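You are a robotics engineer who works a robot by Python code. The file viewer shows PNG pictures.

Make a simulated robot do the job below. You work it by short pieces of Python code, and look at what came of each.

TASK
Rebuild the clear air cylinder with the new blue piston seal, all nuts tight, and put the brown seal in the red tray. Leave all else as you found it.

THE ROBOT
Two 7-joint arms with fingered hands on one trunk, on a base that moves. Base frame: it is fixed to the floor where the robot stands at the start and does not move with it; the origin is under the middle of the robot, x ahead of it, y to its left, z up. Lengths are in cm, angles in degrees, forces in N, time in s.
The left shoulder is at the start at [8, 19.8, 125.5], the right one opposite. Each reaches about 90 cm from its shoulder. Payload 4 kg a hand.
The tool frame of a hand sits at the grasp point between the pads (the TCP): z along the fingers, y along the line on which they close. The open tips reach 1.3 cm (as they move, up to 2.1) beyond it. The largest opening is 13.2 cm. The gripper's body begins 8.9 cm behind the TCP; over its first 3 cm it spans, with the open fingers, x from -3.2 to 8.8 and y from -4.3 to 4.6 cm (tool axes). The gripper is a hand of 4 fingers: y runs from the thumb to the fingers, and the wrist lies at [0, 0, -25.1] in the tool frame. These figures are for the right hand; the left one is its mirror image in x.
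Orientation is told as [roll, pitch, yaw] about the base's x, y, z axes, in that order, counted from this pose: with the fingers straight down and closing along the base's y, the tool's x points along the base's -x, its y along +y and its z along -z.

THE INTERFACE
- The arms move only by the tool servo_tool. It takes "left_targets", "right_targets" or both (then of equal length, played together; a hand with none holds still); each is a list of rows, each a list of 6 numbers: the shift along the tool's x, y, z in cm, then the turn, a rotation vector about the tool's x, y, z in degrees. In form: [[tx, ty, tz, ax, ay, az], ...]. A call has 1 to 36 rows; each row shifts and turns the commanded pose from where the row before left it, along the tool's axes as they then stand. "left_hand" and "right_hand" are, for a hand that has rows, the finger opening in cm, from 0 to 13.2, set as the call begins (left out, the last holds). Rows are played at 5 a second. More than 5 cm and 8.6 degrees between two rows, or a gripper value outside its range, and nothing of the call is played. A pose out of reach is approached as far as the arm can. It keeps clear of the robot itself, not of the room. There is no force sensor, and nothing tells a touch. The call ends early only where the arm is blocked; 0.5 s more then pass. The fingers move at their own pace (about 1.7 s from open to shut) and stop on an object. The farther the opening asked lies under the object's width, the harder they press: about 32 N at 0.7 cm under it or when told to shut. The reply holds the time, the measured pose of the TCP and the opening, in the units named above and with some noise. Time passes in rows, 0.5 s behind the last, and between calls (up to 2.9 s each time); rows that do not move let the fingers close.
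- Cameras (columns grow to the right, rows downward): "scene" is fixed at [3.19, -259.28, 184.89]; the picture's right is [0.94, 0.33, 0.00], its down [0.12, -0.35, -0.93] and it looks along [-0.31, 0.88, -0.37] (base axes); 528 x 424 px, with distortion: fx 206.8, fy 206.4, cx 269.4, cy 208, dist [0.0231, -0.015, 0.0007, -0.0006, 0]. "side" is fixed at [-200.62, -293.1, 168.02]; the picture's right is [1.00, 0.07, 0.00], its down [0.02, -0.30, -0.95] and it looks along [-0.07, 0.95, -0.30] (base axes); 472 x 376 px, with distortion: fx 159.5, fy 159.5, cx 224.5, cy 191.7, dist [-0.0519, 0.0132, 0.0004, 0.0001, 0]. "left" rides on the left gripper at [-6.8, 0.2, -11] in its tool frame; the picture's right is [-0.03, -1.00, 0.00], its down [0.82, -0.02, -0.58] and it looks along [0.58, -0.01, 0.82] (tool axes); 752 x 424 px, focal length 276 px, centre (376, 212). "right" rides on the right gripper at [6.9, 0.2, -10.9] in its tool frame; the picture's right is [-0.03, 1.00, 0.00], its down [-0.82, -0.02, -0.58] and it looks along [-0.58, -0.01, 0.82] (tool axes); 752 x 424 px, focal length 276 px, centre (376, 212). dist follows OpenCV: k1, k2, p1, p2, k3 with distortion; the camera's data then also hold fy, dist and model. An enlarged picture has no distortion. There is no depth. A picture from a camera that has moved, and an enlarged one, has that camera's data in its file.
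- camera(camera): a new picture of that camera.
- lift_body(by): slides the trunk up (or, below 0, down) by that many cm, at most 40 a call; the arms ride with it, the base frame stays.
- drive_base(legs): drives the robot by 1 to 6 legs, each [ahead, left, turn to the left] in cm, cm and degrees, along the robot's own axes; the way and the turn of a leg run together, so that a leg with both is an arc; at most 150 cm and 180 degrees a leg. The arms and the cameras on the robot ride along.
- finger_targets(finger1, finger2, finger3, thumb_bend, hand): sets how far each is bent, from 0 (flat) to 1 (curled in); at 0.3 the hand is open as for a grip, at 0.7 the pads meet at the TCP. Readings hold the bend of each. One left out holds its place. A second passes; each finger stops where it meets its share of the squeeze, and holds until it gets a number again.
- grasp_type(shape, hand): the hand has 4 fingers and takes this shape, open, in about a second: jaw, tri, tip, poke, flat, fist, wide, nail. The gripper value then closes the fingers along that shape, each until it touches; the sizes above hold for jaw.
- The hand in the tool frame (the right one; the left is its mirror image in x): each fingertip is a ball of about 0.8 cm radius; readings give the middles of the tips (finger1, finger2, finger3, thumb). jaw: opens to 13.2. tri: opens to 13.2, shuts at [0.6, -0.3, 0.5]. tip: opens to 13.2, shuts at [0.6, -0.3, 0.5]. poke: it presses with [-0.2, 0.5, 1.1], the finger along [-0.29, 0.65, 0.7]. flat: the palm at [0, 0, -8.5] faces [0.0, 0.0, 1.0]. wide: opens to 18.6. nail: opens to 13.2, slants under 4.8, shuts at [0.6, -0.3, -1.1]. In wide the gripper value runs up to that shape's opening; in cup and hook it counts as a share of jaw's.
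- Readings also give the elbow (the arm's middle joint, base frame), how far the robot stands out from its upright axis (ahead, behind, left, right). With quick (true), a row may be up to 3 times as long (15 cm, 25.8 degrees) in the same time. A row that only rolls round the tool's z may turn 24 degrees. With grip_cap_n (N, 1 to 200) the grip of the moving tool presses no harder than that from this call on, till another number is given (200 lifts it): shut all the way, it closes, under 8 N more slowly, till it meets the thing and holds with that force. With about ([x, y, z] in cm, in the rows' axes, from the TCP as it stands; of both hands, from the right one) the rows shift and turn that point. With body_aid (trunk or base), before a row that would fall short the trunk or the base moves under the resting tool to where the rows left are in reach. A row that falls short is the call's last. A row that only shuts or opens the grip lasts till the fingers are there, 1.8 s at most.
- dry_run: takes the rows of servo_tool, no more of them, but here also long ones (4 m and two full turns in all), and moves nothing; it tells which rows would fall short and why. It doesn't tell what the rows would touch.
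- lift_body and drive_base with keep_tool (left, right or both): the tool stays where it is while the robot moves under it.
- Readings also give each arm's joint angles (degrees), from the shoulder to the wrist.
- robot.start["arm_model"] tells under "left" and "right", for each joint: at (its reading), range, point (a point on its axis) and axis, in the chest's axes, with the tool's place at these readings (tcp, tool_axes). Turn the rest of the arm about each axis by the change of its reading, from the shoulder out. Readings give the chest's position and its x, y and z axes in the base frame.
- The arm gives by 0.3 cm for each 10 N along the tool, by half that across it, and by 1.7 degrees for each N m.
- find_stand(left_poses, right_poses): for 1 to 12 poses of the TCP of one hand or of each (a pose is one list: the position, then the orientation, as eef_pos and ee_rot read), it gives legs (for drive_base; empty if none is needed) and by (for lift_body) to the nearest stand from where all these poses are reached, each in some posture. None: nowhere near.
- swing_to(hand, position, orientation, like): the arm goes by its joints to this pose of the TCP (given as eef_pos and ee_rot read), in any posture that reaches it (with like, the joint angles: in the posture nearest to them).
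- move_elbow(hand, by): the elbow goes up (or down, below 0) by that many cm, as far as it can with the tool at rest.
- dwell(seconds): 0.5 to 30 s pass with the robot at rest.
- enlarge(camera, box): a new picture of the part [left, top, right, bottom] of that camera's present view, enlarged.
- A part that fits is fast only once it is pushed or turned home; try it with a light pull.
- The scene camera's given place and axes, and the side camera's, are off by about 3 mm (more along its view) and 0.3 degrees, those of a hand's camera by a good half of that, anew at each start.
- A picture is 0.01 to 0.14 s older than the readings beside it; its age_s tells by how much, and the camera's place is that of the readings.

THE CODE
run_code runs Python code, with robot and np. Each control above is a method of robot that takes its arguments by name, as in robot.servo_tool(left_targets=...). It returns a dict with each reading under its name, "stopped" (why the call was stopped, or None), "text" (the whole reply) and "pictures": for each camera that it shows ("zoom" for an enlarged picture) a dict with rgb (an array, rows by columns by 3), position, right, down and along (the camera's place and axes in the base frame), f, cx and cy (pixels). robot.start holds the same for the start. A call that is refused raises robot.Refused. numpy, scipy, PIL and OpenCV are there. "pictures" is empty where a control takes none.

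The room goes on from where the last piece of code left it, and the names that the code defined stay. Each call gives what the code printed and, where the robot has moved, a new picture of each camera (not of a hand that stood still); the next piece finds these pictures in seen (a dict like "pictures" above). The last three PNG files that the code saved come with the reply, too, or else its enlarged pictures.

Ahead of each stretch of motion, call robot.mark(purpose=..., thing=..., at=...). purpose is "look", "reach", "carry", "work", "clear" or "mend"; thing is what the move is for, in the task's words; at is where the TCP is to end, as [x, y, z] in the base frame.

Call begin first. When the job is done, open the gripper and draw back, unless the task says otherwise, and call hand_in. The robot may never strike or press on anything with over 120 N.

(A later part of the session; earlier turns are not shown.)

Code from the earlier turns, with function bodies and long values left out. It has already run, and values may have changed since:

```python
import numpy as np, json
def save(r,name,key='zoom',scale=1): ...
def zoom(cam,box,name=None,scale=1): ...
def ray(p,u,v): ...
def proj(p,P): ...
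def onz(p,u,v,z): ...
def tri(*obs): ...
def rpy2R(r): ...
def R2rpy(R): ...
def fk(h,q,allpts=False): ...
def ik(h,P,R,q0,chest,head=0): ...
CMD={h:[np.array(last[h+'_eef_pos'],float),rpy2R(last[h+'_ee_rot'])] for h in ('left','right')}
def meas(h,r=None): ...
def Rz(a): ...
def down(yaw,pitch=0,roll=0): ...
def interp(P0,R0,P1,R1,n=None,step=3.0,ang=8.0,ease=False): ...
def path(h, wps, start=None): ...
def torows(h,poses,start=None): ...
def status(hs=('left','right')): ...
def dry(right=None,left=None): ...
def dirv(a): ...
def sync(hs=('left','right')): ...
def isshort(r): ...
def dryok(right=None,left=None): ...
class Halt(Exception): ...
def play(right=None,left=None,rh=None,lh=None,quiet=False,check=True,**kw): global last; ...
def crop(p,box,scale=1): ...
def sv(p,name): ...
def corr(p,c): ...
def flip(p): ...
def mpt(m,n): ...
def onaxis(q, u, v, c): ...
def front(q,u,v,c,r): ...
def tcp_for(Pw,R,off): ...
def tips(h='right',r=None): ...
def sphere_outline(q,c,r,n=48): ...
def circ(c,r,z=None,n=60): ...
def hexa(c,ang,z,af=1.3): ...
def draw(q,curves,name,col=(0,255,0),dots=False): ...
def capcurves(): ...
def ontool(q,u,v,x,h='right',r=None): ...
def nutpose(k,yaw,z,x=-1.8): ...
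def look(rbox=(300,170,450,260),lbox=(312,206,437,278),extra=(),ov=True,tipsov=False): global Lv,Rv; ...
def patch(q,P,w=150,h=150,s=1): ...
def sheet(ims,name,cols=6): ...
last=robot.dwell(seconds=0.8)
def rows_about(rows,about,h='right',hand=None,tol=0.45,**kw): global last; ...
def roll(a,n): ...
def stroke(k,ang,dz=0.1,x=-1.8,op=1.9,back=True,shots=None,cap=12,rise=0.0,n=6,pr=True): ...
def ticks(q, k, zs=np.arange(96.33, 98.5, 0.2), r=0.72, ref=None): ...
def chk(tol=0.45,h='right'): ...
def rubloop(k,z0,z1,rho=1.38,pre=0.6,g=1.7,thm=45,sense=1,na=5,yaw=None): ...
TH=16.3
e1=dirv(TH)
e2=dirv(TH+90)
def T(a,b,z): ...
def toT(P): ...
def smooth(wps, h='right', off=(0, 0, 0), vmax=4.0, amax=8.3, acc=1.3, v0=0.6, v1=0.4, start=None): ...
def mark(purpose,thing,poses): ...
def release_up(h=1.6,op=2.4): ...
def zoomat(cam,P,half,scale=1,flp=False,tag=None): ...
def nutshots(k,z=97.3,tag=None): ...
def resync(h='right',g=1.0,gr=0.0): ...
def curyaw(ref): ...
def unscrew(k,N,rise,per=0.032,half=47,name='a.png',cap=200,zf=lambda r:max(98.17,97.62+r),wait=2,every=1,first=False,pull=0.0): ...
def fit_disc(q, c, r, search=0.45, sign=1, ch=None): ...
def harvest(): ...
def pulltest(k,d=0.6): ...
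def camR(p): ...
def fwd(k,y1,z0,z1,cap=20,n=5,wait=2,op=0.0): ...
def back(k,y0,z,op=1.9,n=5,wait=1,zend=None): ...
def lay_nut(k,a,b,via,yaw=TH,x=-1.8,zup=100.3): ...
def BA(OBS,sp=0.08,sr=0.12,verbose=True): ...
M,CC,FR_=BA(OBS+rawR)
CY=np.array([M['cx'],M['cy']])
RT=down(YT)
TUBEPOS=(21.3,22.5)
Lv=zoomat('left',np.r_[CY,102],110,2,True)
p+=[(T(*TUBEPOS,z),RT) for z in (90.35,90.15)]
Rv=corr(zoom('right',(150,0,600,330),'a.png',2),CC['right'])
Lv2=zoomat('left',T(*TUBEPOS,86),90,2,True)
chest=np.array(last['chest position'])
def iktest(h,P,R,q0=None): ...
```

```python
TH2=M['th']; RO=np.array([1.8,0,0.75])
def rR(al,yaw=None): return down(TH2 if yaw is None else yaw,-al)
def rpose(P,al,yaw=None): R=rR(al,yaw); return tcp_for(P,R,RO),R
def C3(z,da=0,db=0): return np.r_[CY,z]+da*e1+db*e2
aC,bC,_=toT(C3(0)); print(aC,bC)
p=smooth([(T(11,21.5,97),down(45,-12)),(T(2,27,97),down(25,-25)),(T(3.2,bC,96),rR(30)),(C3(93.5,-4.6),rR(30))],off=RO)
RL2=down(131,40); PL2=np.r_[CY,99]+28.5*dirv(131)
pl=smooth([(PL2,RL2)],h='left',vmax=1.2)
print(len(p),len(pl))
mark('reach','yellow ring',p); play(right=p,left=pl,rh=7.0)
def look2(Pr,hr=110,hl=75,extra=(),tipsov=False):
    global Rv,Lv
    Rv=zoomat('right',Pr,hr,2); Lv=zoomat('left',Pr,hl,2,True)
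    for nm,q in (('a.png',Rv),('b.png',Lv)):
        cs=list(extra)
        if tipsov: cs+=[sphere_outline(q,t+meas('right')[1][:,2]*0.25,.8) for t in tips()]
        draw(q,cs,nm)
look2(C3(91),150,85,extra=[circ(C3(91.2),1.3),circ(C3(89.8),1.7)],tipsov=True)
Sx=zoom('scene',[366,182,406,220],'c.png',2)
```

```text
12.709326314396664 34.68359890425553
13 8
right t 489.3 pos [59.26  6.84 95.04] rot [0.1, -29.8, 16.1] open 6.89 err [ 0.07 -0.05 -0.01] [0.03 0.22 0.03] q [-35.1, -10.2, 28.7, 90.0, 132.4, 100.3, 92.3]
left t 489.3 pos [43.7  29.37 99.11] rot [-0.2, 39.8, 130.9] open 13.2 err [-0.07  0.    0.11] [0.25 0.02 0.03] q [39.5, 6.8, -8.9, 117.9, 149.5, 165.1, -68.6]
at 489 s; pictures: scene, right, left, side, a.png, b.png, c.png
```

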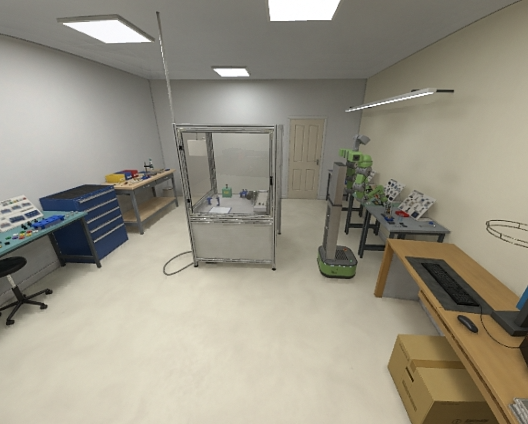

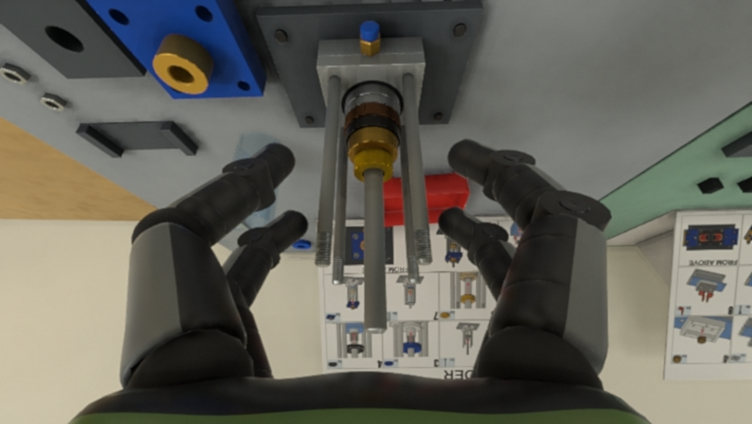

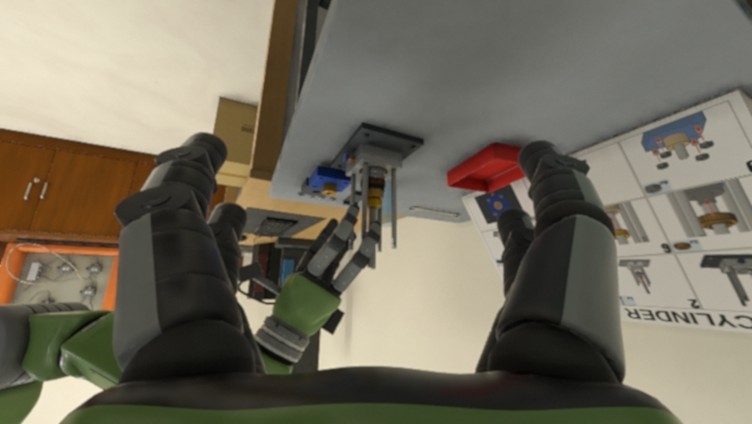

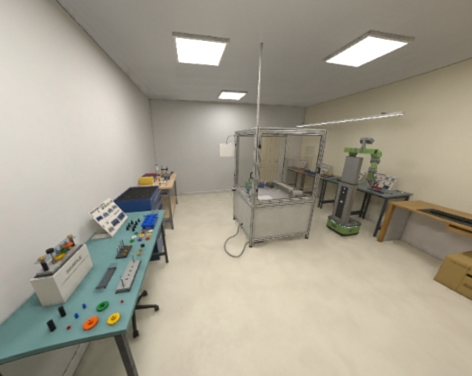

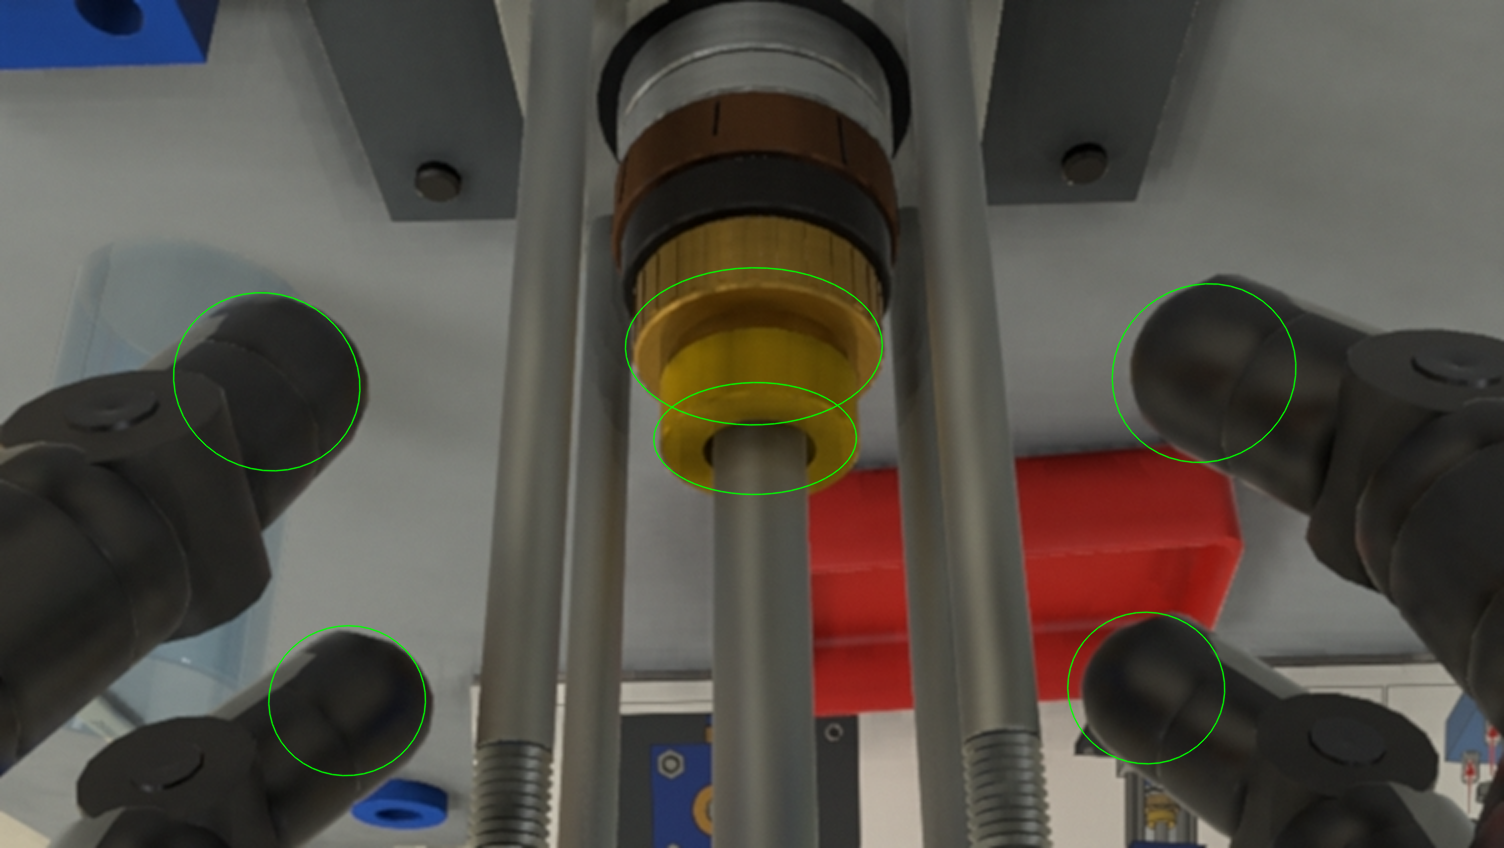

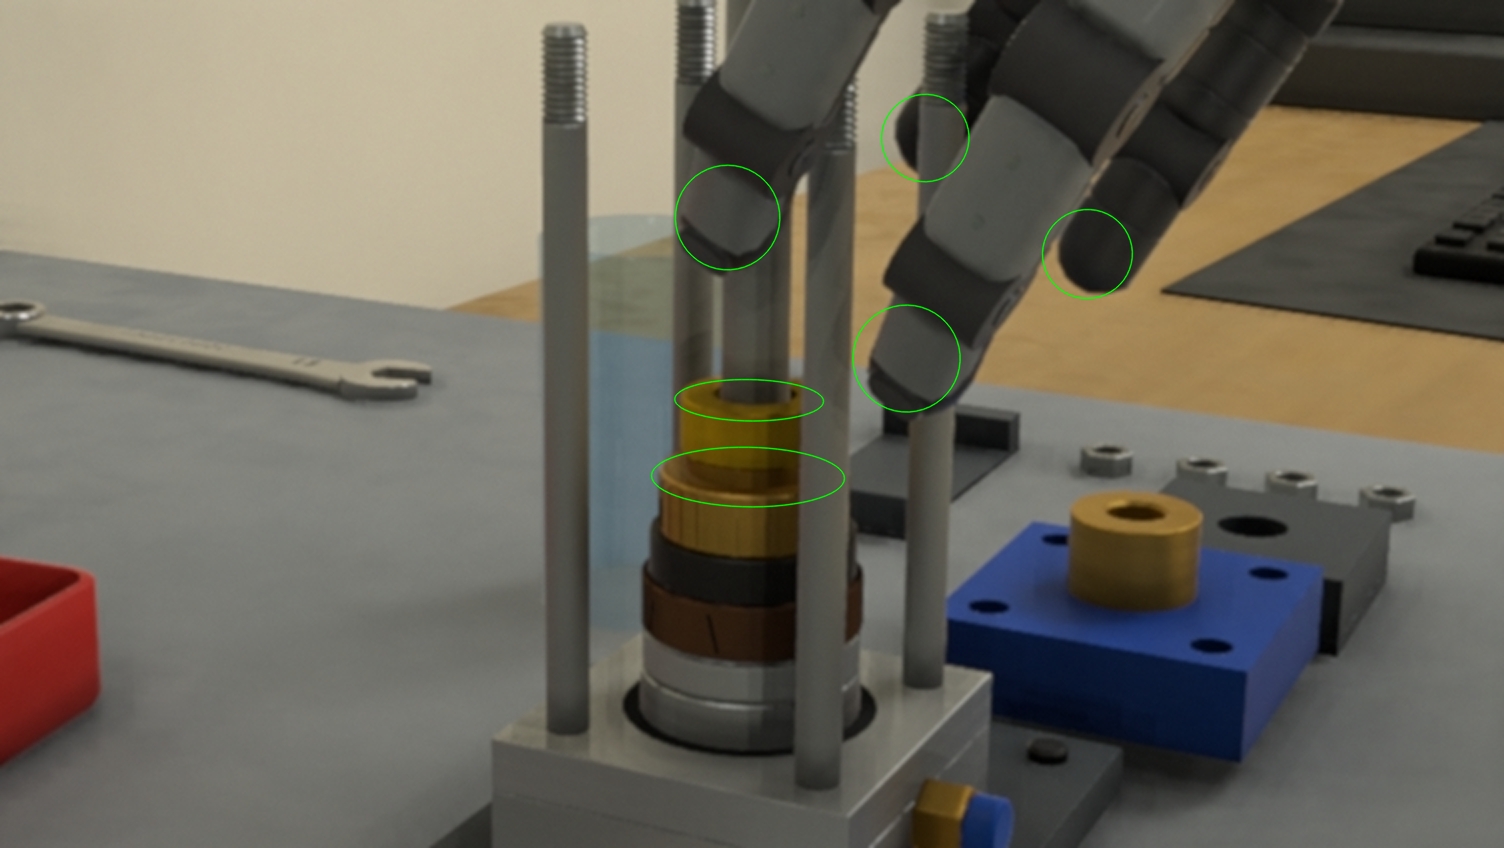

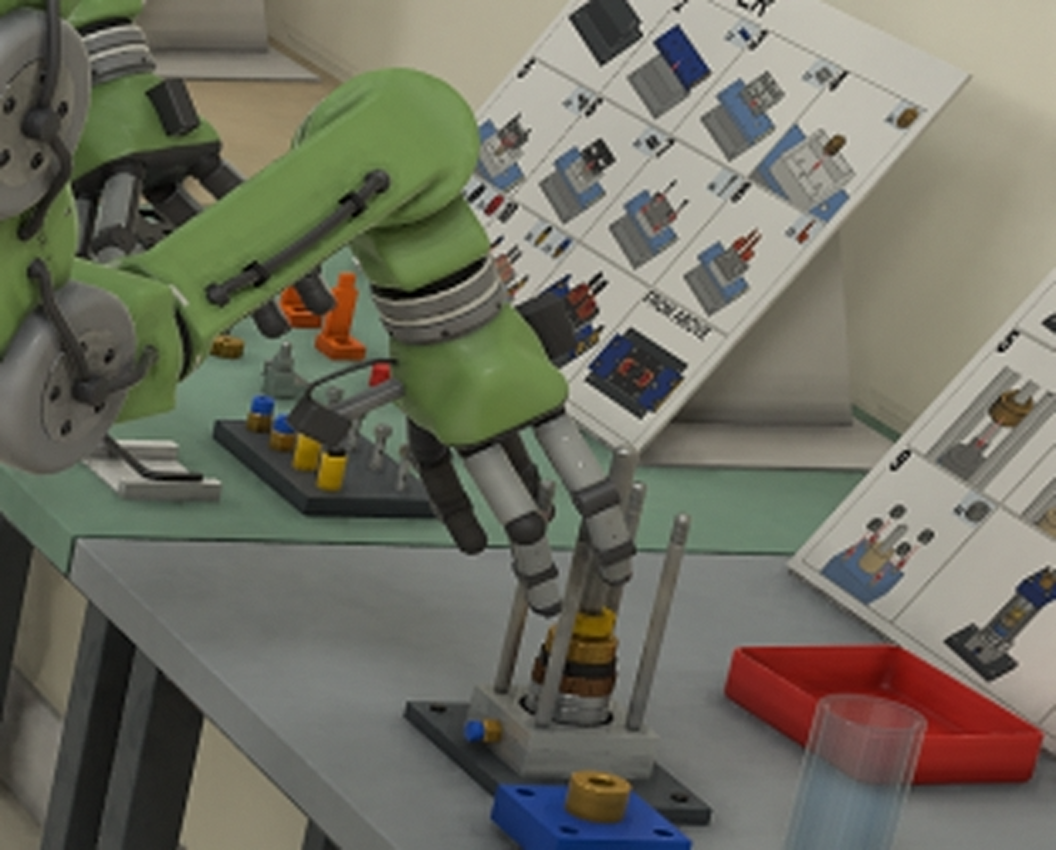

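```python
status()
look2(C3(91.0),5,5)
```

```text
left t 489.3 pos [43.7  29.37 99.11] rot [-0.2, 39.8, 130.9] open 13.2 err [-0.07  0.    0.11] [0.25 0.02 0.03] q [39.5, 6.8, -8.9, 117.9, 149.5, 165.1, -68.6]
right t 489.3 pos [59.26  6.84 95.04] rot [0.1, -29.8, 16.1] open 6.89 err [ 0.07 -0.05 -0.01] [0.03 0.22 0.03] q [-35.1, -10.2, 28.7, 90.0, 132.4, 100.3, 92.3]
at 489 s; pictures: a.png, b.png
```

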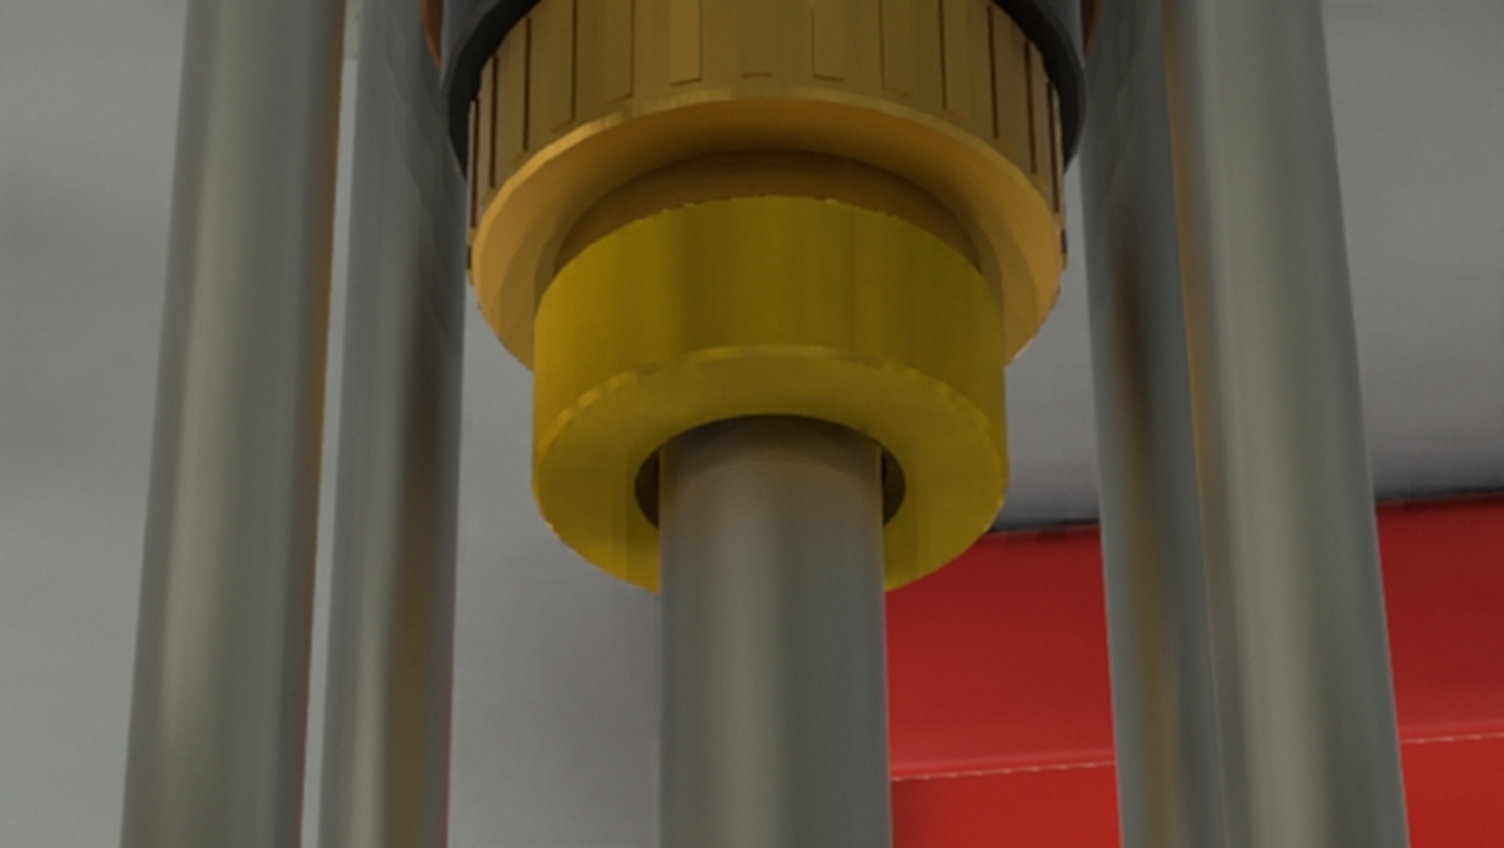

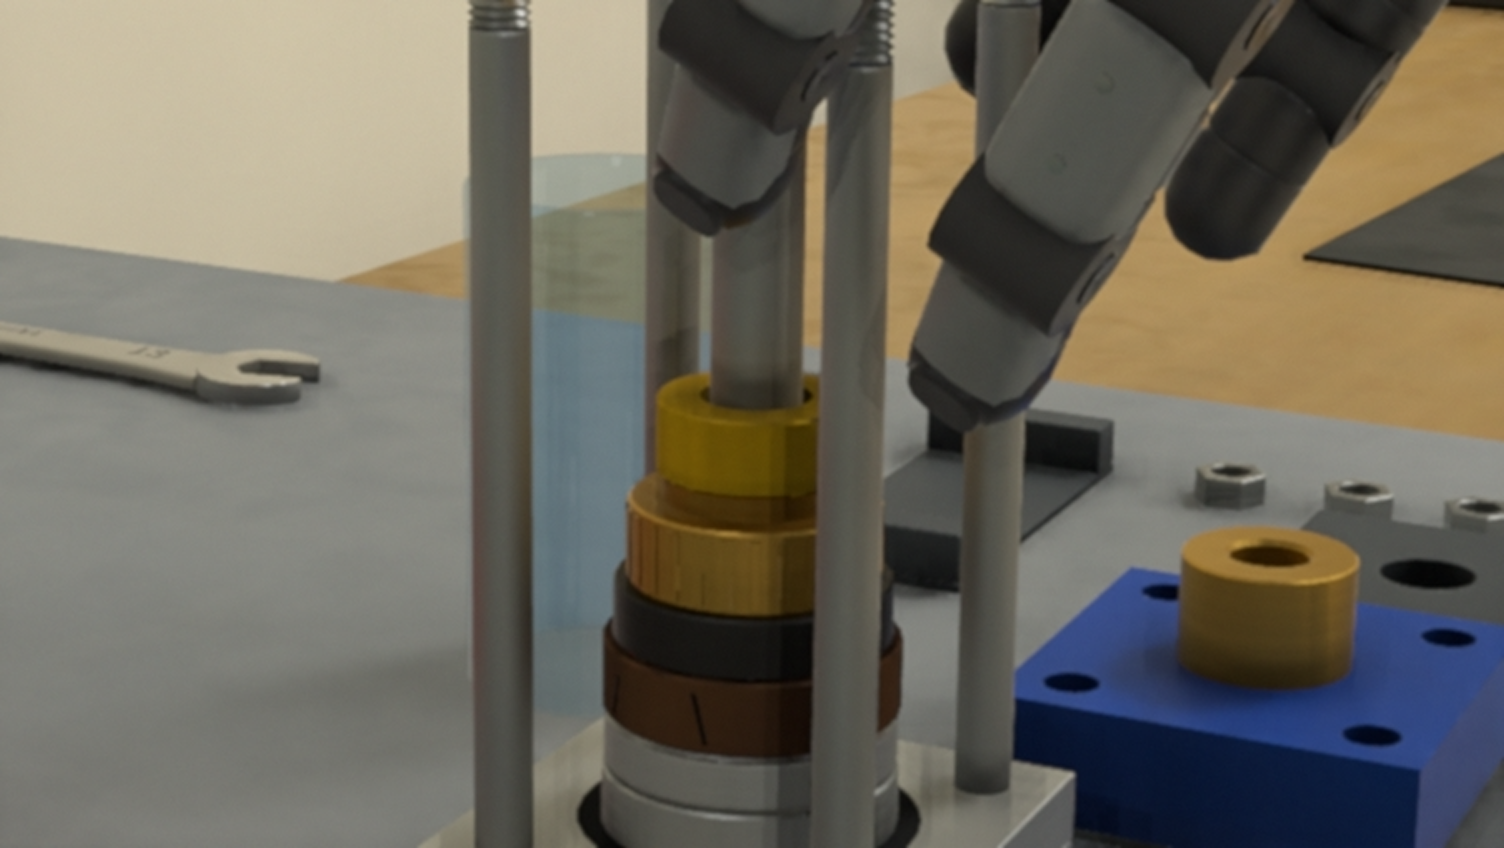

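```python
p=robot.camera(camera='left')['pictures']['left']
from PIL import Image
Image.fromarray(p['rgb']).resize((1504,848),Image.LANCZOS).save('a.png')
p=robot.camera(camera='right')['pictures']['right']
Image.fromarray(p['rgb'][::-1,::-1]).resize((1504,848),Image.LANCZOS).save('b.png')
zoom('scene',[356,165,416,225],'c.png',2)
print(last['text'])
print([toT(t).round(2) for t in tips()])
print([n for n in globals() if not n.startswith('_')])
```

```text
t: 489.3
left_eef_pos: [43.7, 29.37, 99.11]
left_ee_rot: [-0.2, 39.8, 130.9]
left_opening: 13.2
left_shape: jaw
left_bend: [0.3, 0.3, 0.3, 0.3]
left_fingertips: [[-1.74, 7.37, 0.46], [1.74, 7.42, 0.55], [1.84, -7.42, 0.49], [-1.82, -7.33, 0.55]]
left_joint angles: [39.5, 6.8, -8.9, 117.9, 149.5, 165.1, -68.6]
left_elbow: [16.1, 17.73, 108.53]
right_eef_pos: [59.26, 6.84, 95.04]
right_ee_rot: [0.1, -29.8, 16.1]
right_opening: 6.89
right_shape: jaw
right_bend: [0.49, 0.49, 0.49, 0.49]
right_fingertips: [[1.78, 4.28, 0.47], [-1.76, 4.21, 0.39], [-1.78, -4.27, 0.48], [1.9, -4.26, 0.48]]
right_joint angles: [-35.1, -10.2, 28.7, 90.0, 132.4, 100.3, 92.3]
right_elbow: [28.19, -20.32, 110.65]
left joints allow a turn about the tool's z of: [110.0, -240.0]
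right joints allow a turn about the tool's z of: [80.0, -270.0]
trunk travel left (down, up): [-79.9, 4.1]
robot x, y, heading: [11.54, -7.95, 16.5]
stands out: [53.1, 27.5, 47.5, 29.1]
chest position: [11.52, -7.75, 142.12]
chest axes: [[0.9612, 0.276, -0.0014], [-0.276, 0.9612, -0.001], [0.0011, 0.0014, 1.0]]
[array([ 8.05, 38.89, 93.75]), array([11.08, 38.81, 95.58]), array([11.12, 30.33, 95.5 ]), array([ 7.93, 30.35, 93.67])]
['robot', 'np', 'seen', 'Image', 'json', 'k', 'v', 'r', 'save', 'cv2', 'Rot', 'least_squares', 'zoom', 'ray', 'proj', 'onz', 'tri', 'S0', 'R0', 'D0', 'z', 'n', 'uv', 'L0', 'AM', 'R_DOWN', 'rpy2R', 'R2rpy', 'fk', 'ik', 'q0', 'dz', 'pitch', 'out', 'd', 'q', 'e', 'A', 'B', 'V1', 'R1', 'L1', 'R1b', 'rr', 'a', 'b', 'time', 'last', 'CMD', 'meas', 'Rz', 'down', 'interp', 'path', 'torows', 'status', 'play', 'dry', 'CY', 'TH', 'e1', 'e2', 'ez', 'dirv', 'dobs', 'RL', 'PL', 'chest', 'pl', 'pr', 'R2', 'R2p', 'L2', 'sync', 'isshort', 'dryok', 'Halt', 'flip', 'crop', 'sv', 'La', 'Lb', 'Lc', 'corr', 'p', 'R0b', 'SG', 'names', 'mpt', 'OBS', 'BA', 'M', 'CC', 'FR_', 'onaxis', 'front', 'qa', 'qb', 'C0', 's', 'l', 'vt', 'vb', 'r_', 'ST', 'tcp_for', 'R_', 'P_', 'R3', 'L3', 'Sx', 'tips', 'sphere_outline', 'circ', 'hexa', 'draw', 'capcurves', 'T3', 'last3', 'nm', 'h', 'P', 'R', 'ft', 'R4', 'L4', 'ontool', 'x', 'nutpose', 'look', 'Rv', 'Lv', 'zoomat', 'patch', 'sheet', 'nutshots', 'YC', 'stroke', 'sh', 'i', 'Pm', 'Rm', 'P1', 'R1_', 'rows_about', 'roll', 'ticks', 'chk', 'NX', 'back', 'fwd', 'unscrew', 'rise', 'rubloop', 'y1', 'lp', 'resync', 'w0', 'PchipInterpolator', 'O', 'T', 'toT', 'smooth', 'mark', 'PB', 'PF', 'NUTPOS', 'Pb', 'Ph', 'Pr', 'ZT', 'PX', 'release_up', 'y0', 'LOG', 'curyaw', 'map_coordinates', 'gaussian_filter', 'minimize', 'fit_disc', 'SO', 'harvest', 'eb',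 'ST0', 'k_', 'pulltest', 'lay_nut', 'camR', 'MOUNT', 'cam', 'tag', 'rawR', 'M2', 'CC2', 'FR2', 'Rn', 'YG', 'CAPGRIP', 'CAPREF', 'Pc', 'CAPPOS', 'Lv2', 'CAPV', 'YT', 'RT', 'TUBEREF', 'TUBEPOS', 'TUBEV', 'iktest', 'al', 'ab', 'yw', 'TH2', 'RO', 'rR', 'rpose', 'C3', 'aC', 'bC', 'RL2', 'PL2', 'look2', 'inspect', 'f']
at 489 s; pictures: a.png, b.png, c.png
```

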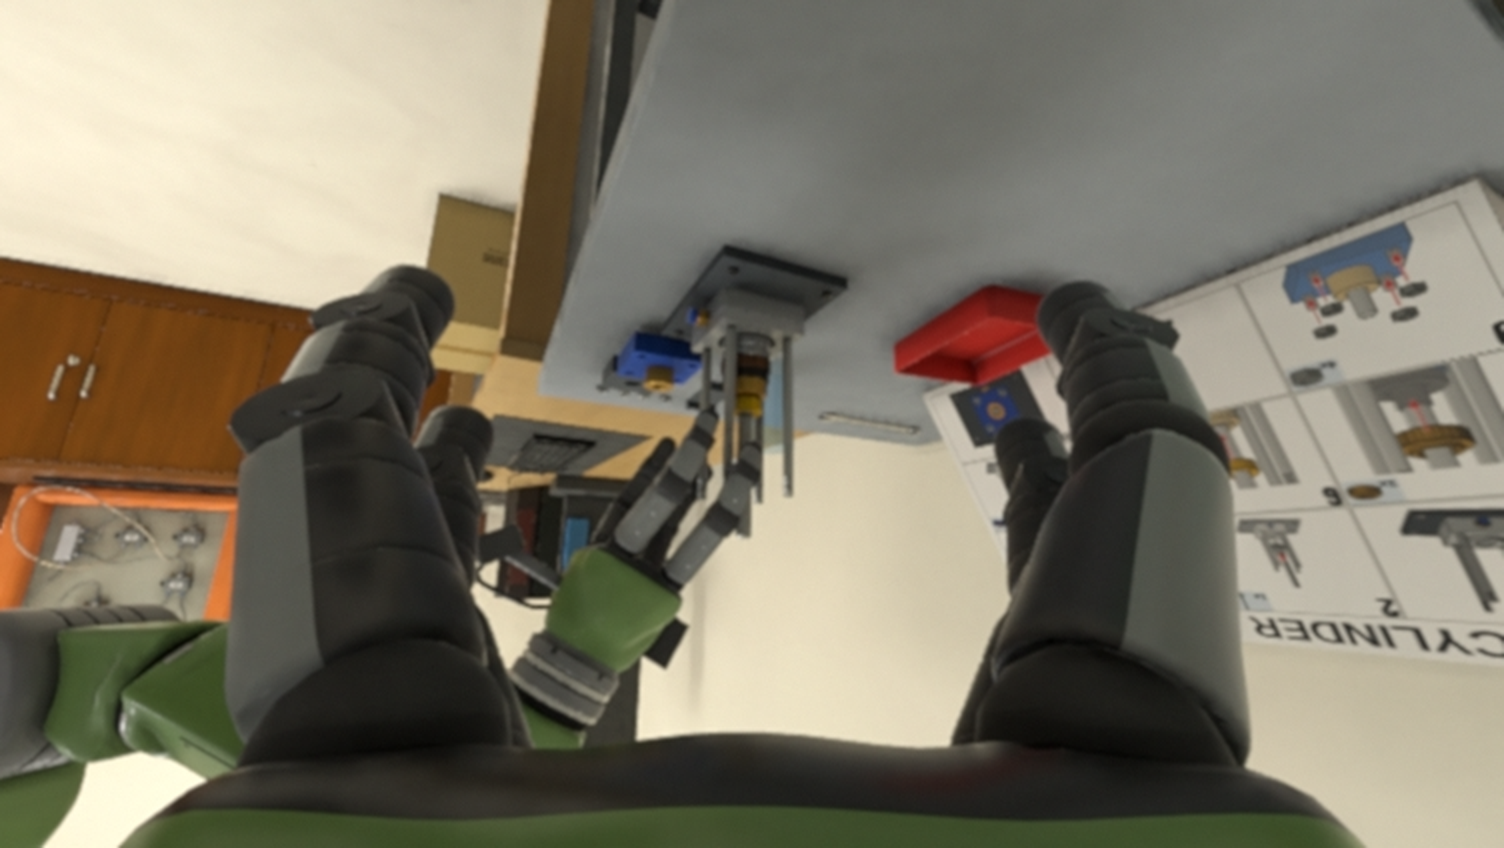

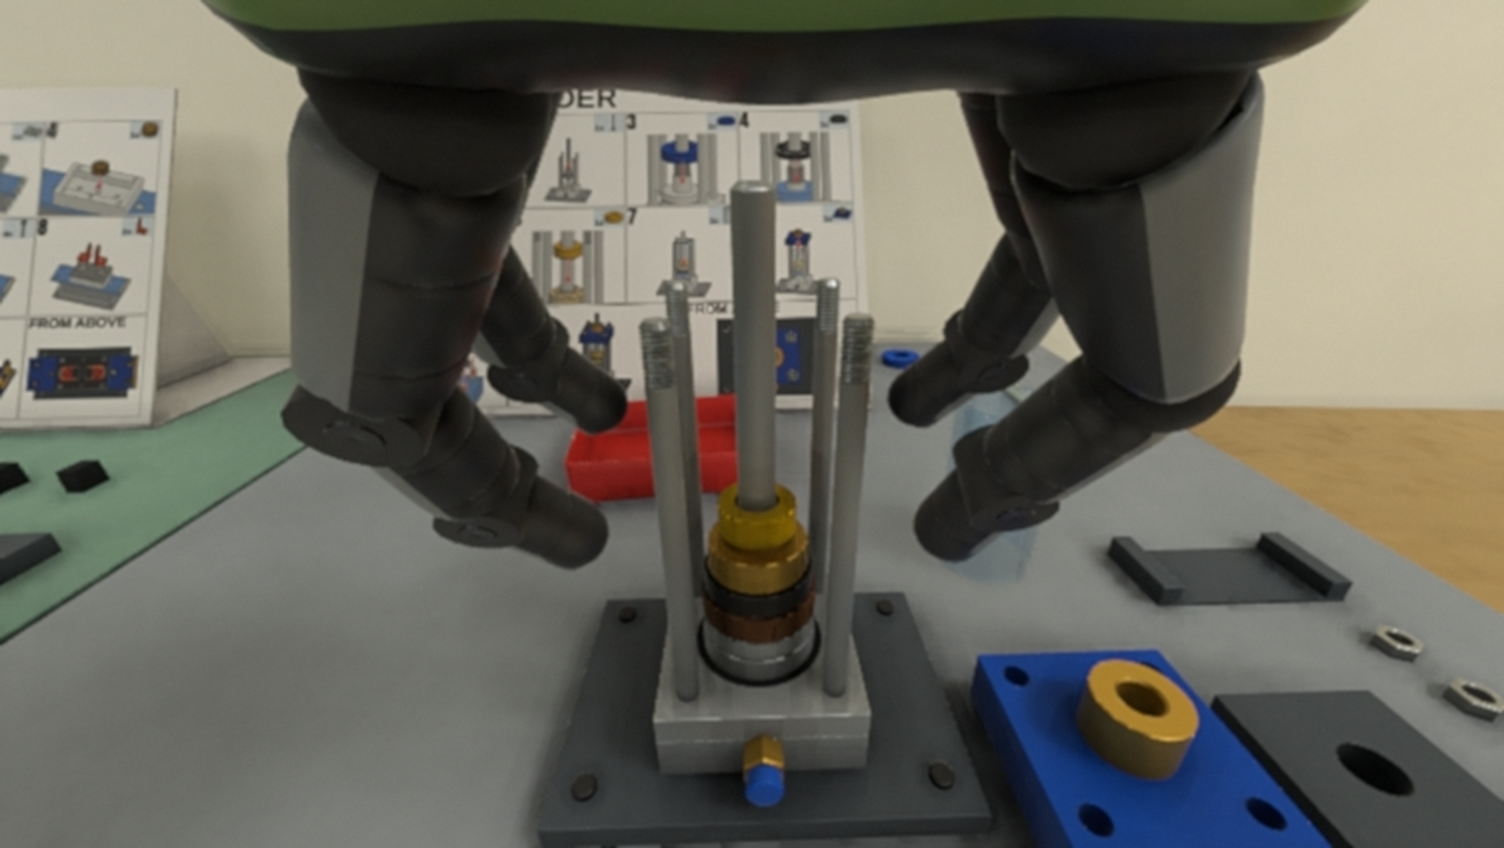

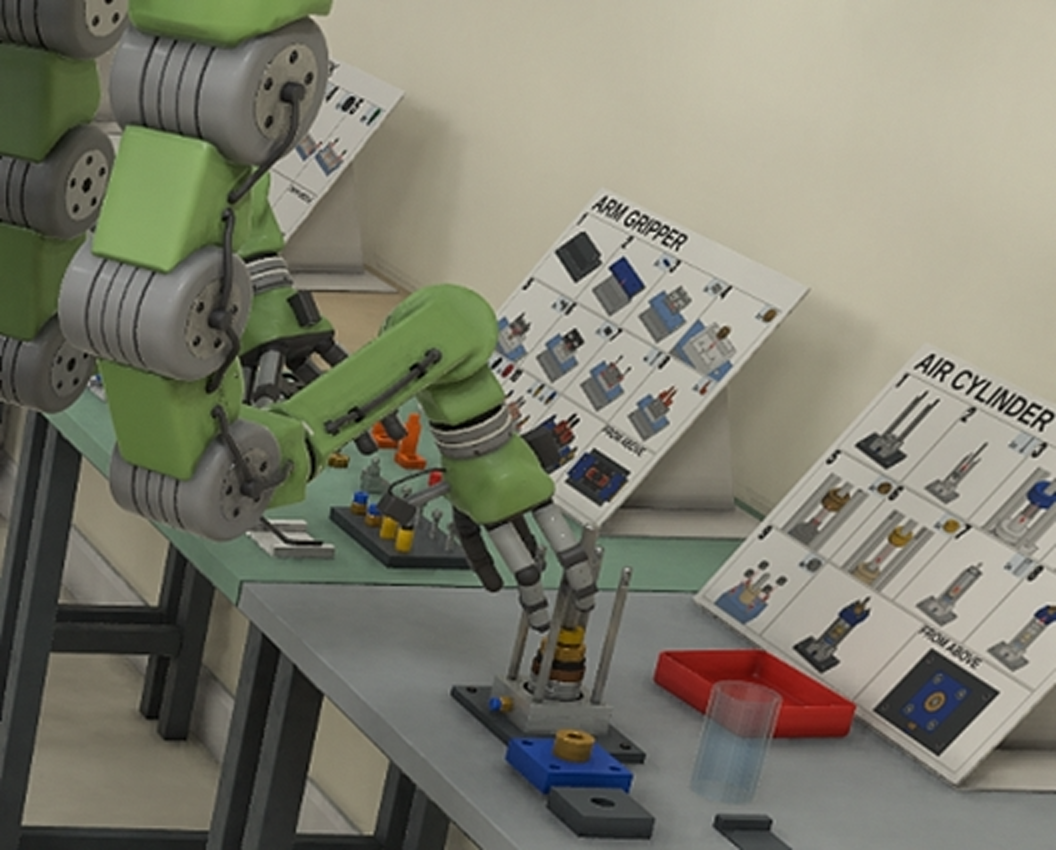

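```python
ps=smooth([(C3(92.6,-1.2),None),(C3(91.0),None)],off=RO,vmax=1.6,v0=.5,v1=.3)
mark('reach','yellow ring',ps)
play(right=ps,grip_cap_n=16)
print([toT(t).round(2) for t in tips()])
Lv=zoomat('left',C3(96),110,2,True); draw(Lv,[],'b.png')
Rv=zoomat('right',C3(91),110,2,True); draw(Rv,[],'a.png')
zoom('scene',[366,182,406,220],'c.png',2)
```

```text
right t 490.7 pos [63.68  8.28 92.61] rot [0.1, -29.8, 16.0] open 6.89 err [0.08 0.09 0.06] [ 0.03  0.22 -0.07] q [-31.4, -1.8, 23.9, 80.9, 137.3, 92.1, 93.8]
[array([12.7 , 39.04, 91.32]), array([15.73, 38.95, 93.15]), array([15.76, 30.47, 93.07]), array([12.57, 30.5 , 91.24])]
at 491 s; pictures: scene, right, side, b.png, a.png, c.png
```

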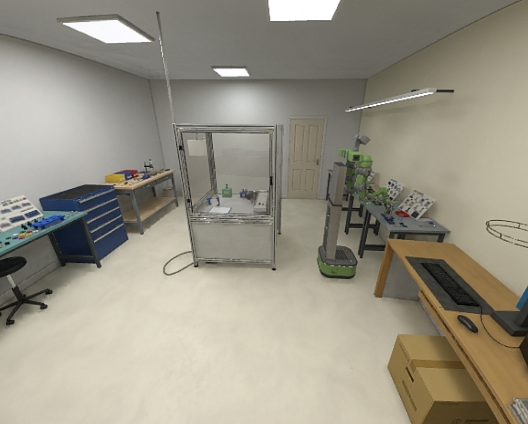

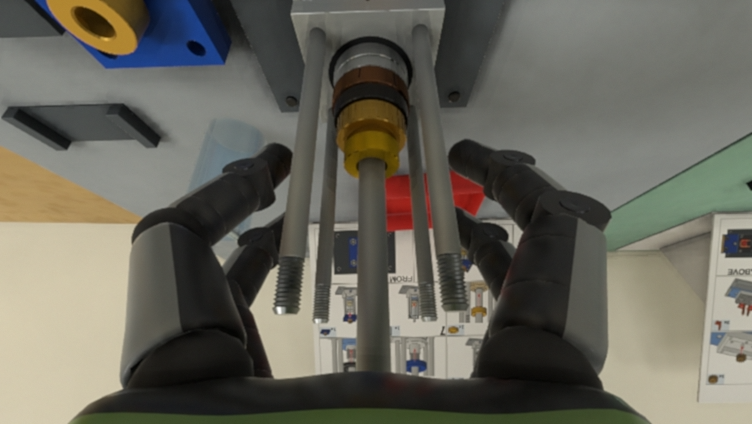

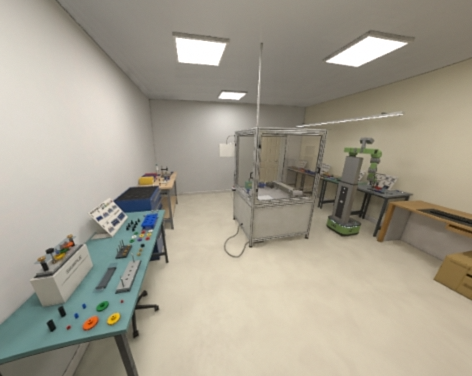

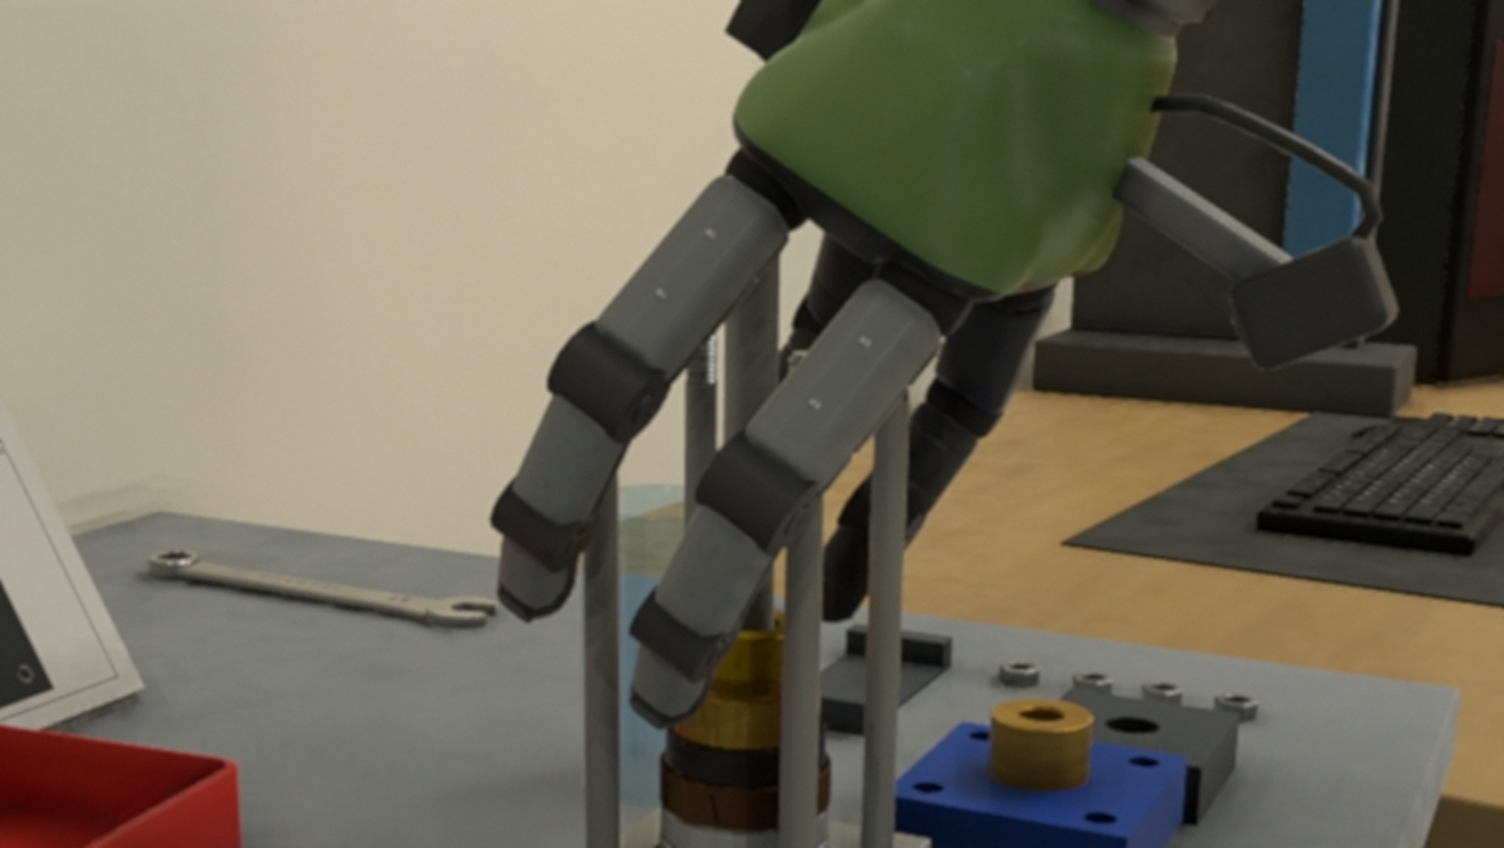

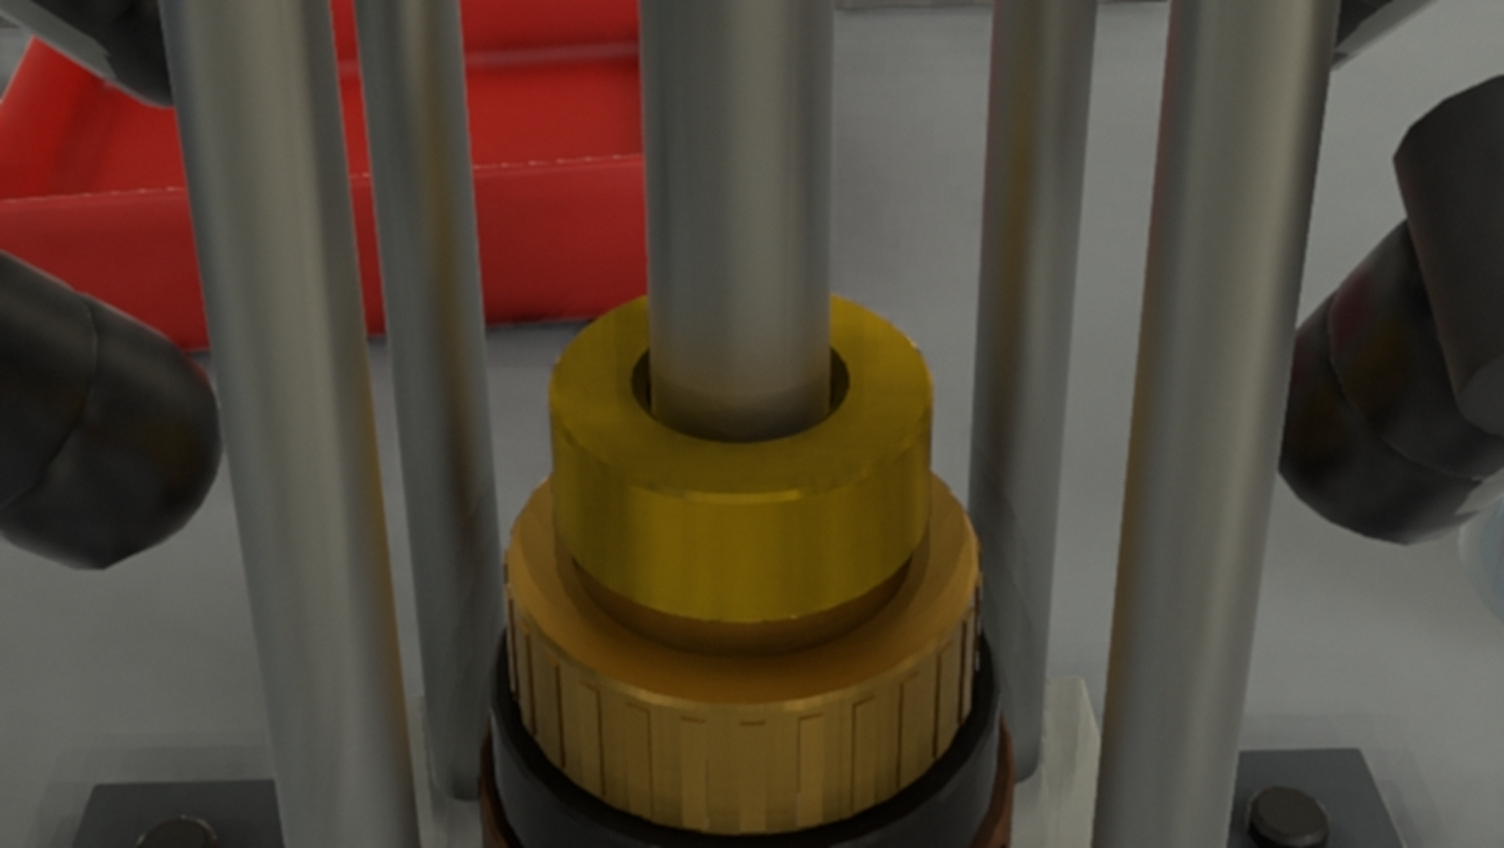

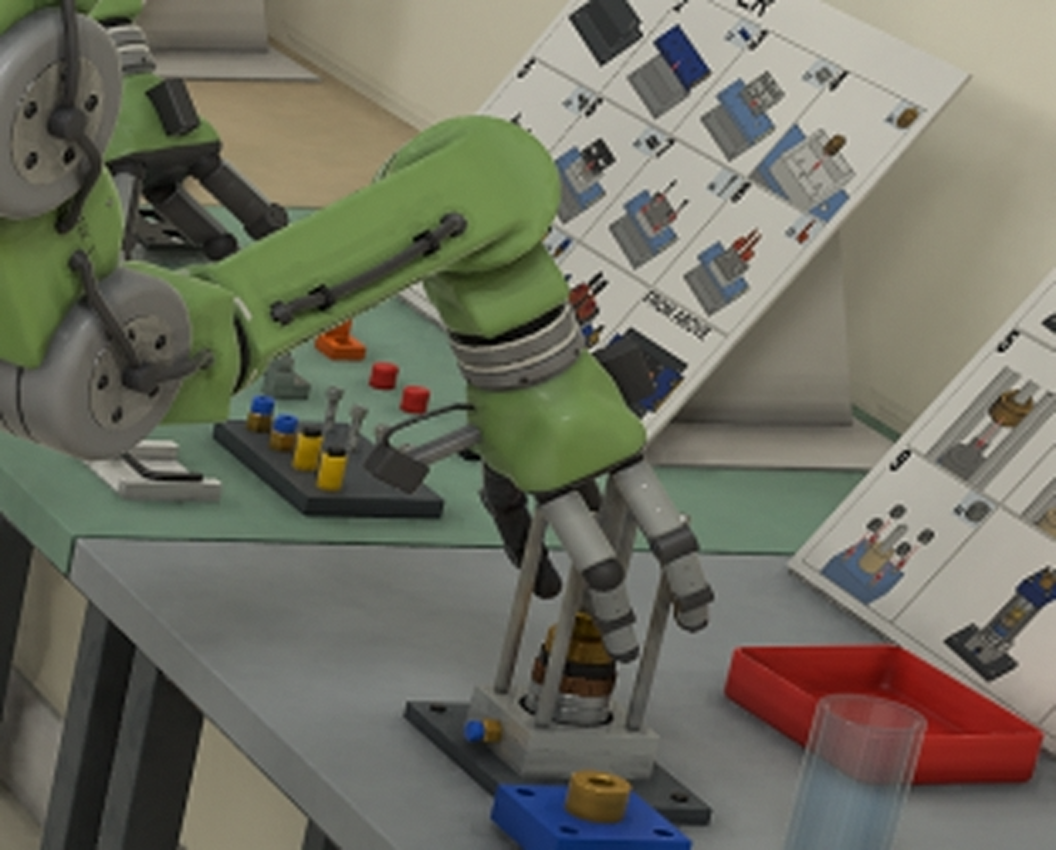

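```python
robot.mark(purpose='reach',thing='yellow ring',at=[round(float(v),2) for v in CMD['right'][0]])
last=robot.finger_targets(finger1=0.68,thumb_bend=0.68,hand='right')
print(last['text'])
print([toT(t).round(2) for t in tips()])
Lv=zoomat('left',C3(93),90,2,True); draw(Lv,[],'b.png')
Rv=zoomat('right',C3(92),220,2,True); draw(Rv,[],'a.png')
```

```text
t: 492.0
left_eef_pos: [43.82, 29.23, 99.2]
left_ee_rot: [-0.2, 39.8, 130.9]
left_opening: 13.2
left_shape: jaw
left_bend: [0.3, 0.3, 0.3, 0.3]
left_fingertips: [[-1.74, 7.37, 0.46], [1.74, 7.42, 0.55], [1.84, -7.42, 0.49], [-1.82, -7.33, 0.55]]
left_joint angles: [39.5, 6.7, -8.9, 117.9, 149.5, 165.2, -68.6]
left_elbow: [16.1, 17.73, 108.53]
right_eef_pos: [63.64, 7.95, 92.72]
right_ee_rot: [0.0, -30.0, 16.3]
right_opening: 2.29
right_shape: fingers
right_bend: [0.58, 0.49, 0.49, 0.69]
right_fingertips: [[1.84, 2.57, 0.67], [-1.76, 4.21, 0.39], [-1.78, -4.27, 0.48], [1.77, -1.16, 0.61]]
right_joint angles: [-31.2, -1.9, 24.0, 81.1, 137.3, 92.1, 93.4]
right_elbow: [30.43, -18.03, 110.99]
trunk travel left (down, up): [-83.0, 1.0]
robot x, y, heading: [11.54, -7.96, 16.5]
stands out: [57.8, 27.5, 47.4, 29.1]
chest position: [11.68, -7.84, 142.06]
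chest axes: [[0.9613, 0.2757, -0.0018], [-0.2757, 0.9613, -0.0001], [0.0017, 0.0006, 1.0]]
[array([12.61, 37.01, 91.22]), array([15.58, 38.65, 93.26]), array([15.65, 30.17, 93.19]), array([12.64, 33.28, 91.31])]
at 492 s; pictures: scene, right, side, b.png, a.png
```

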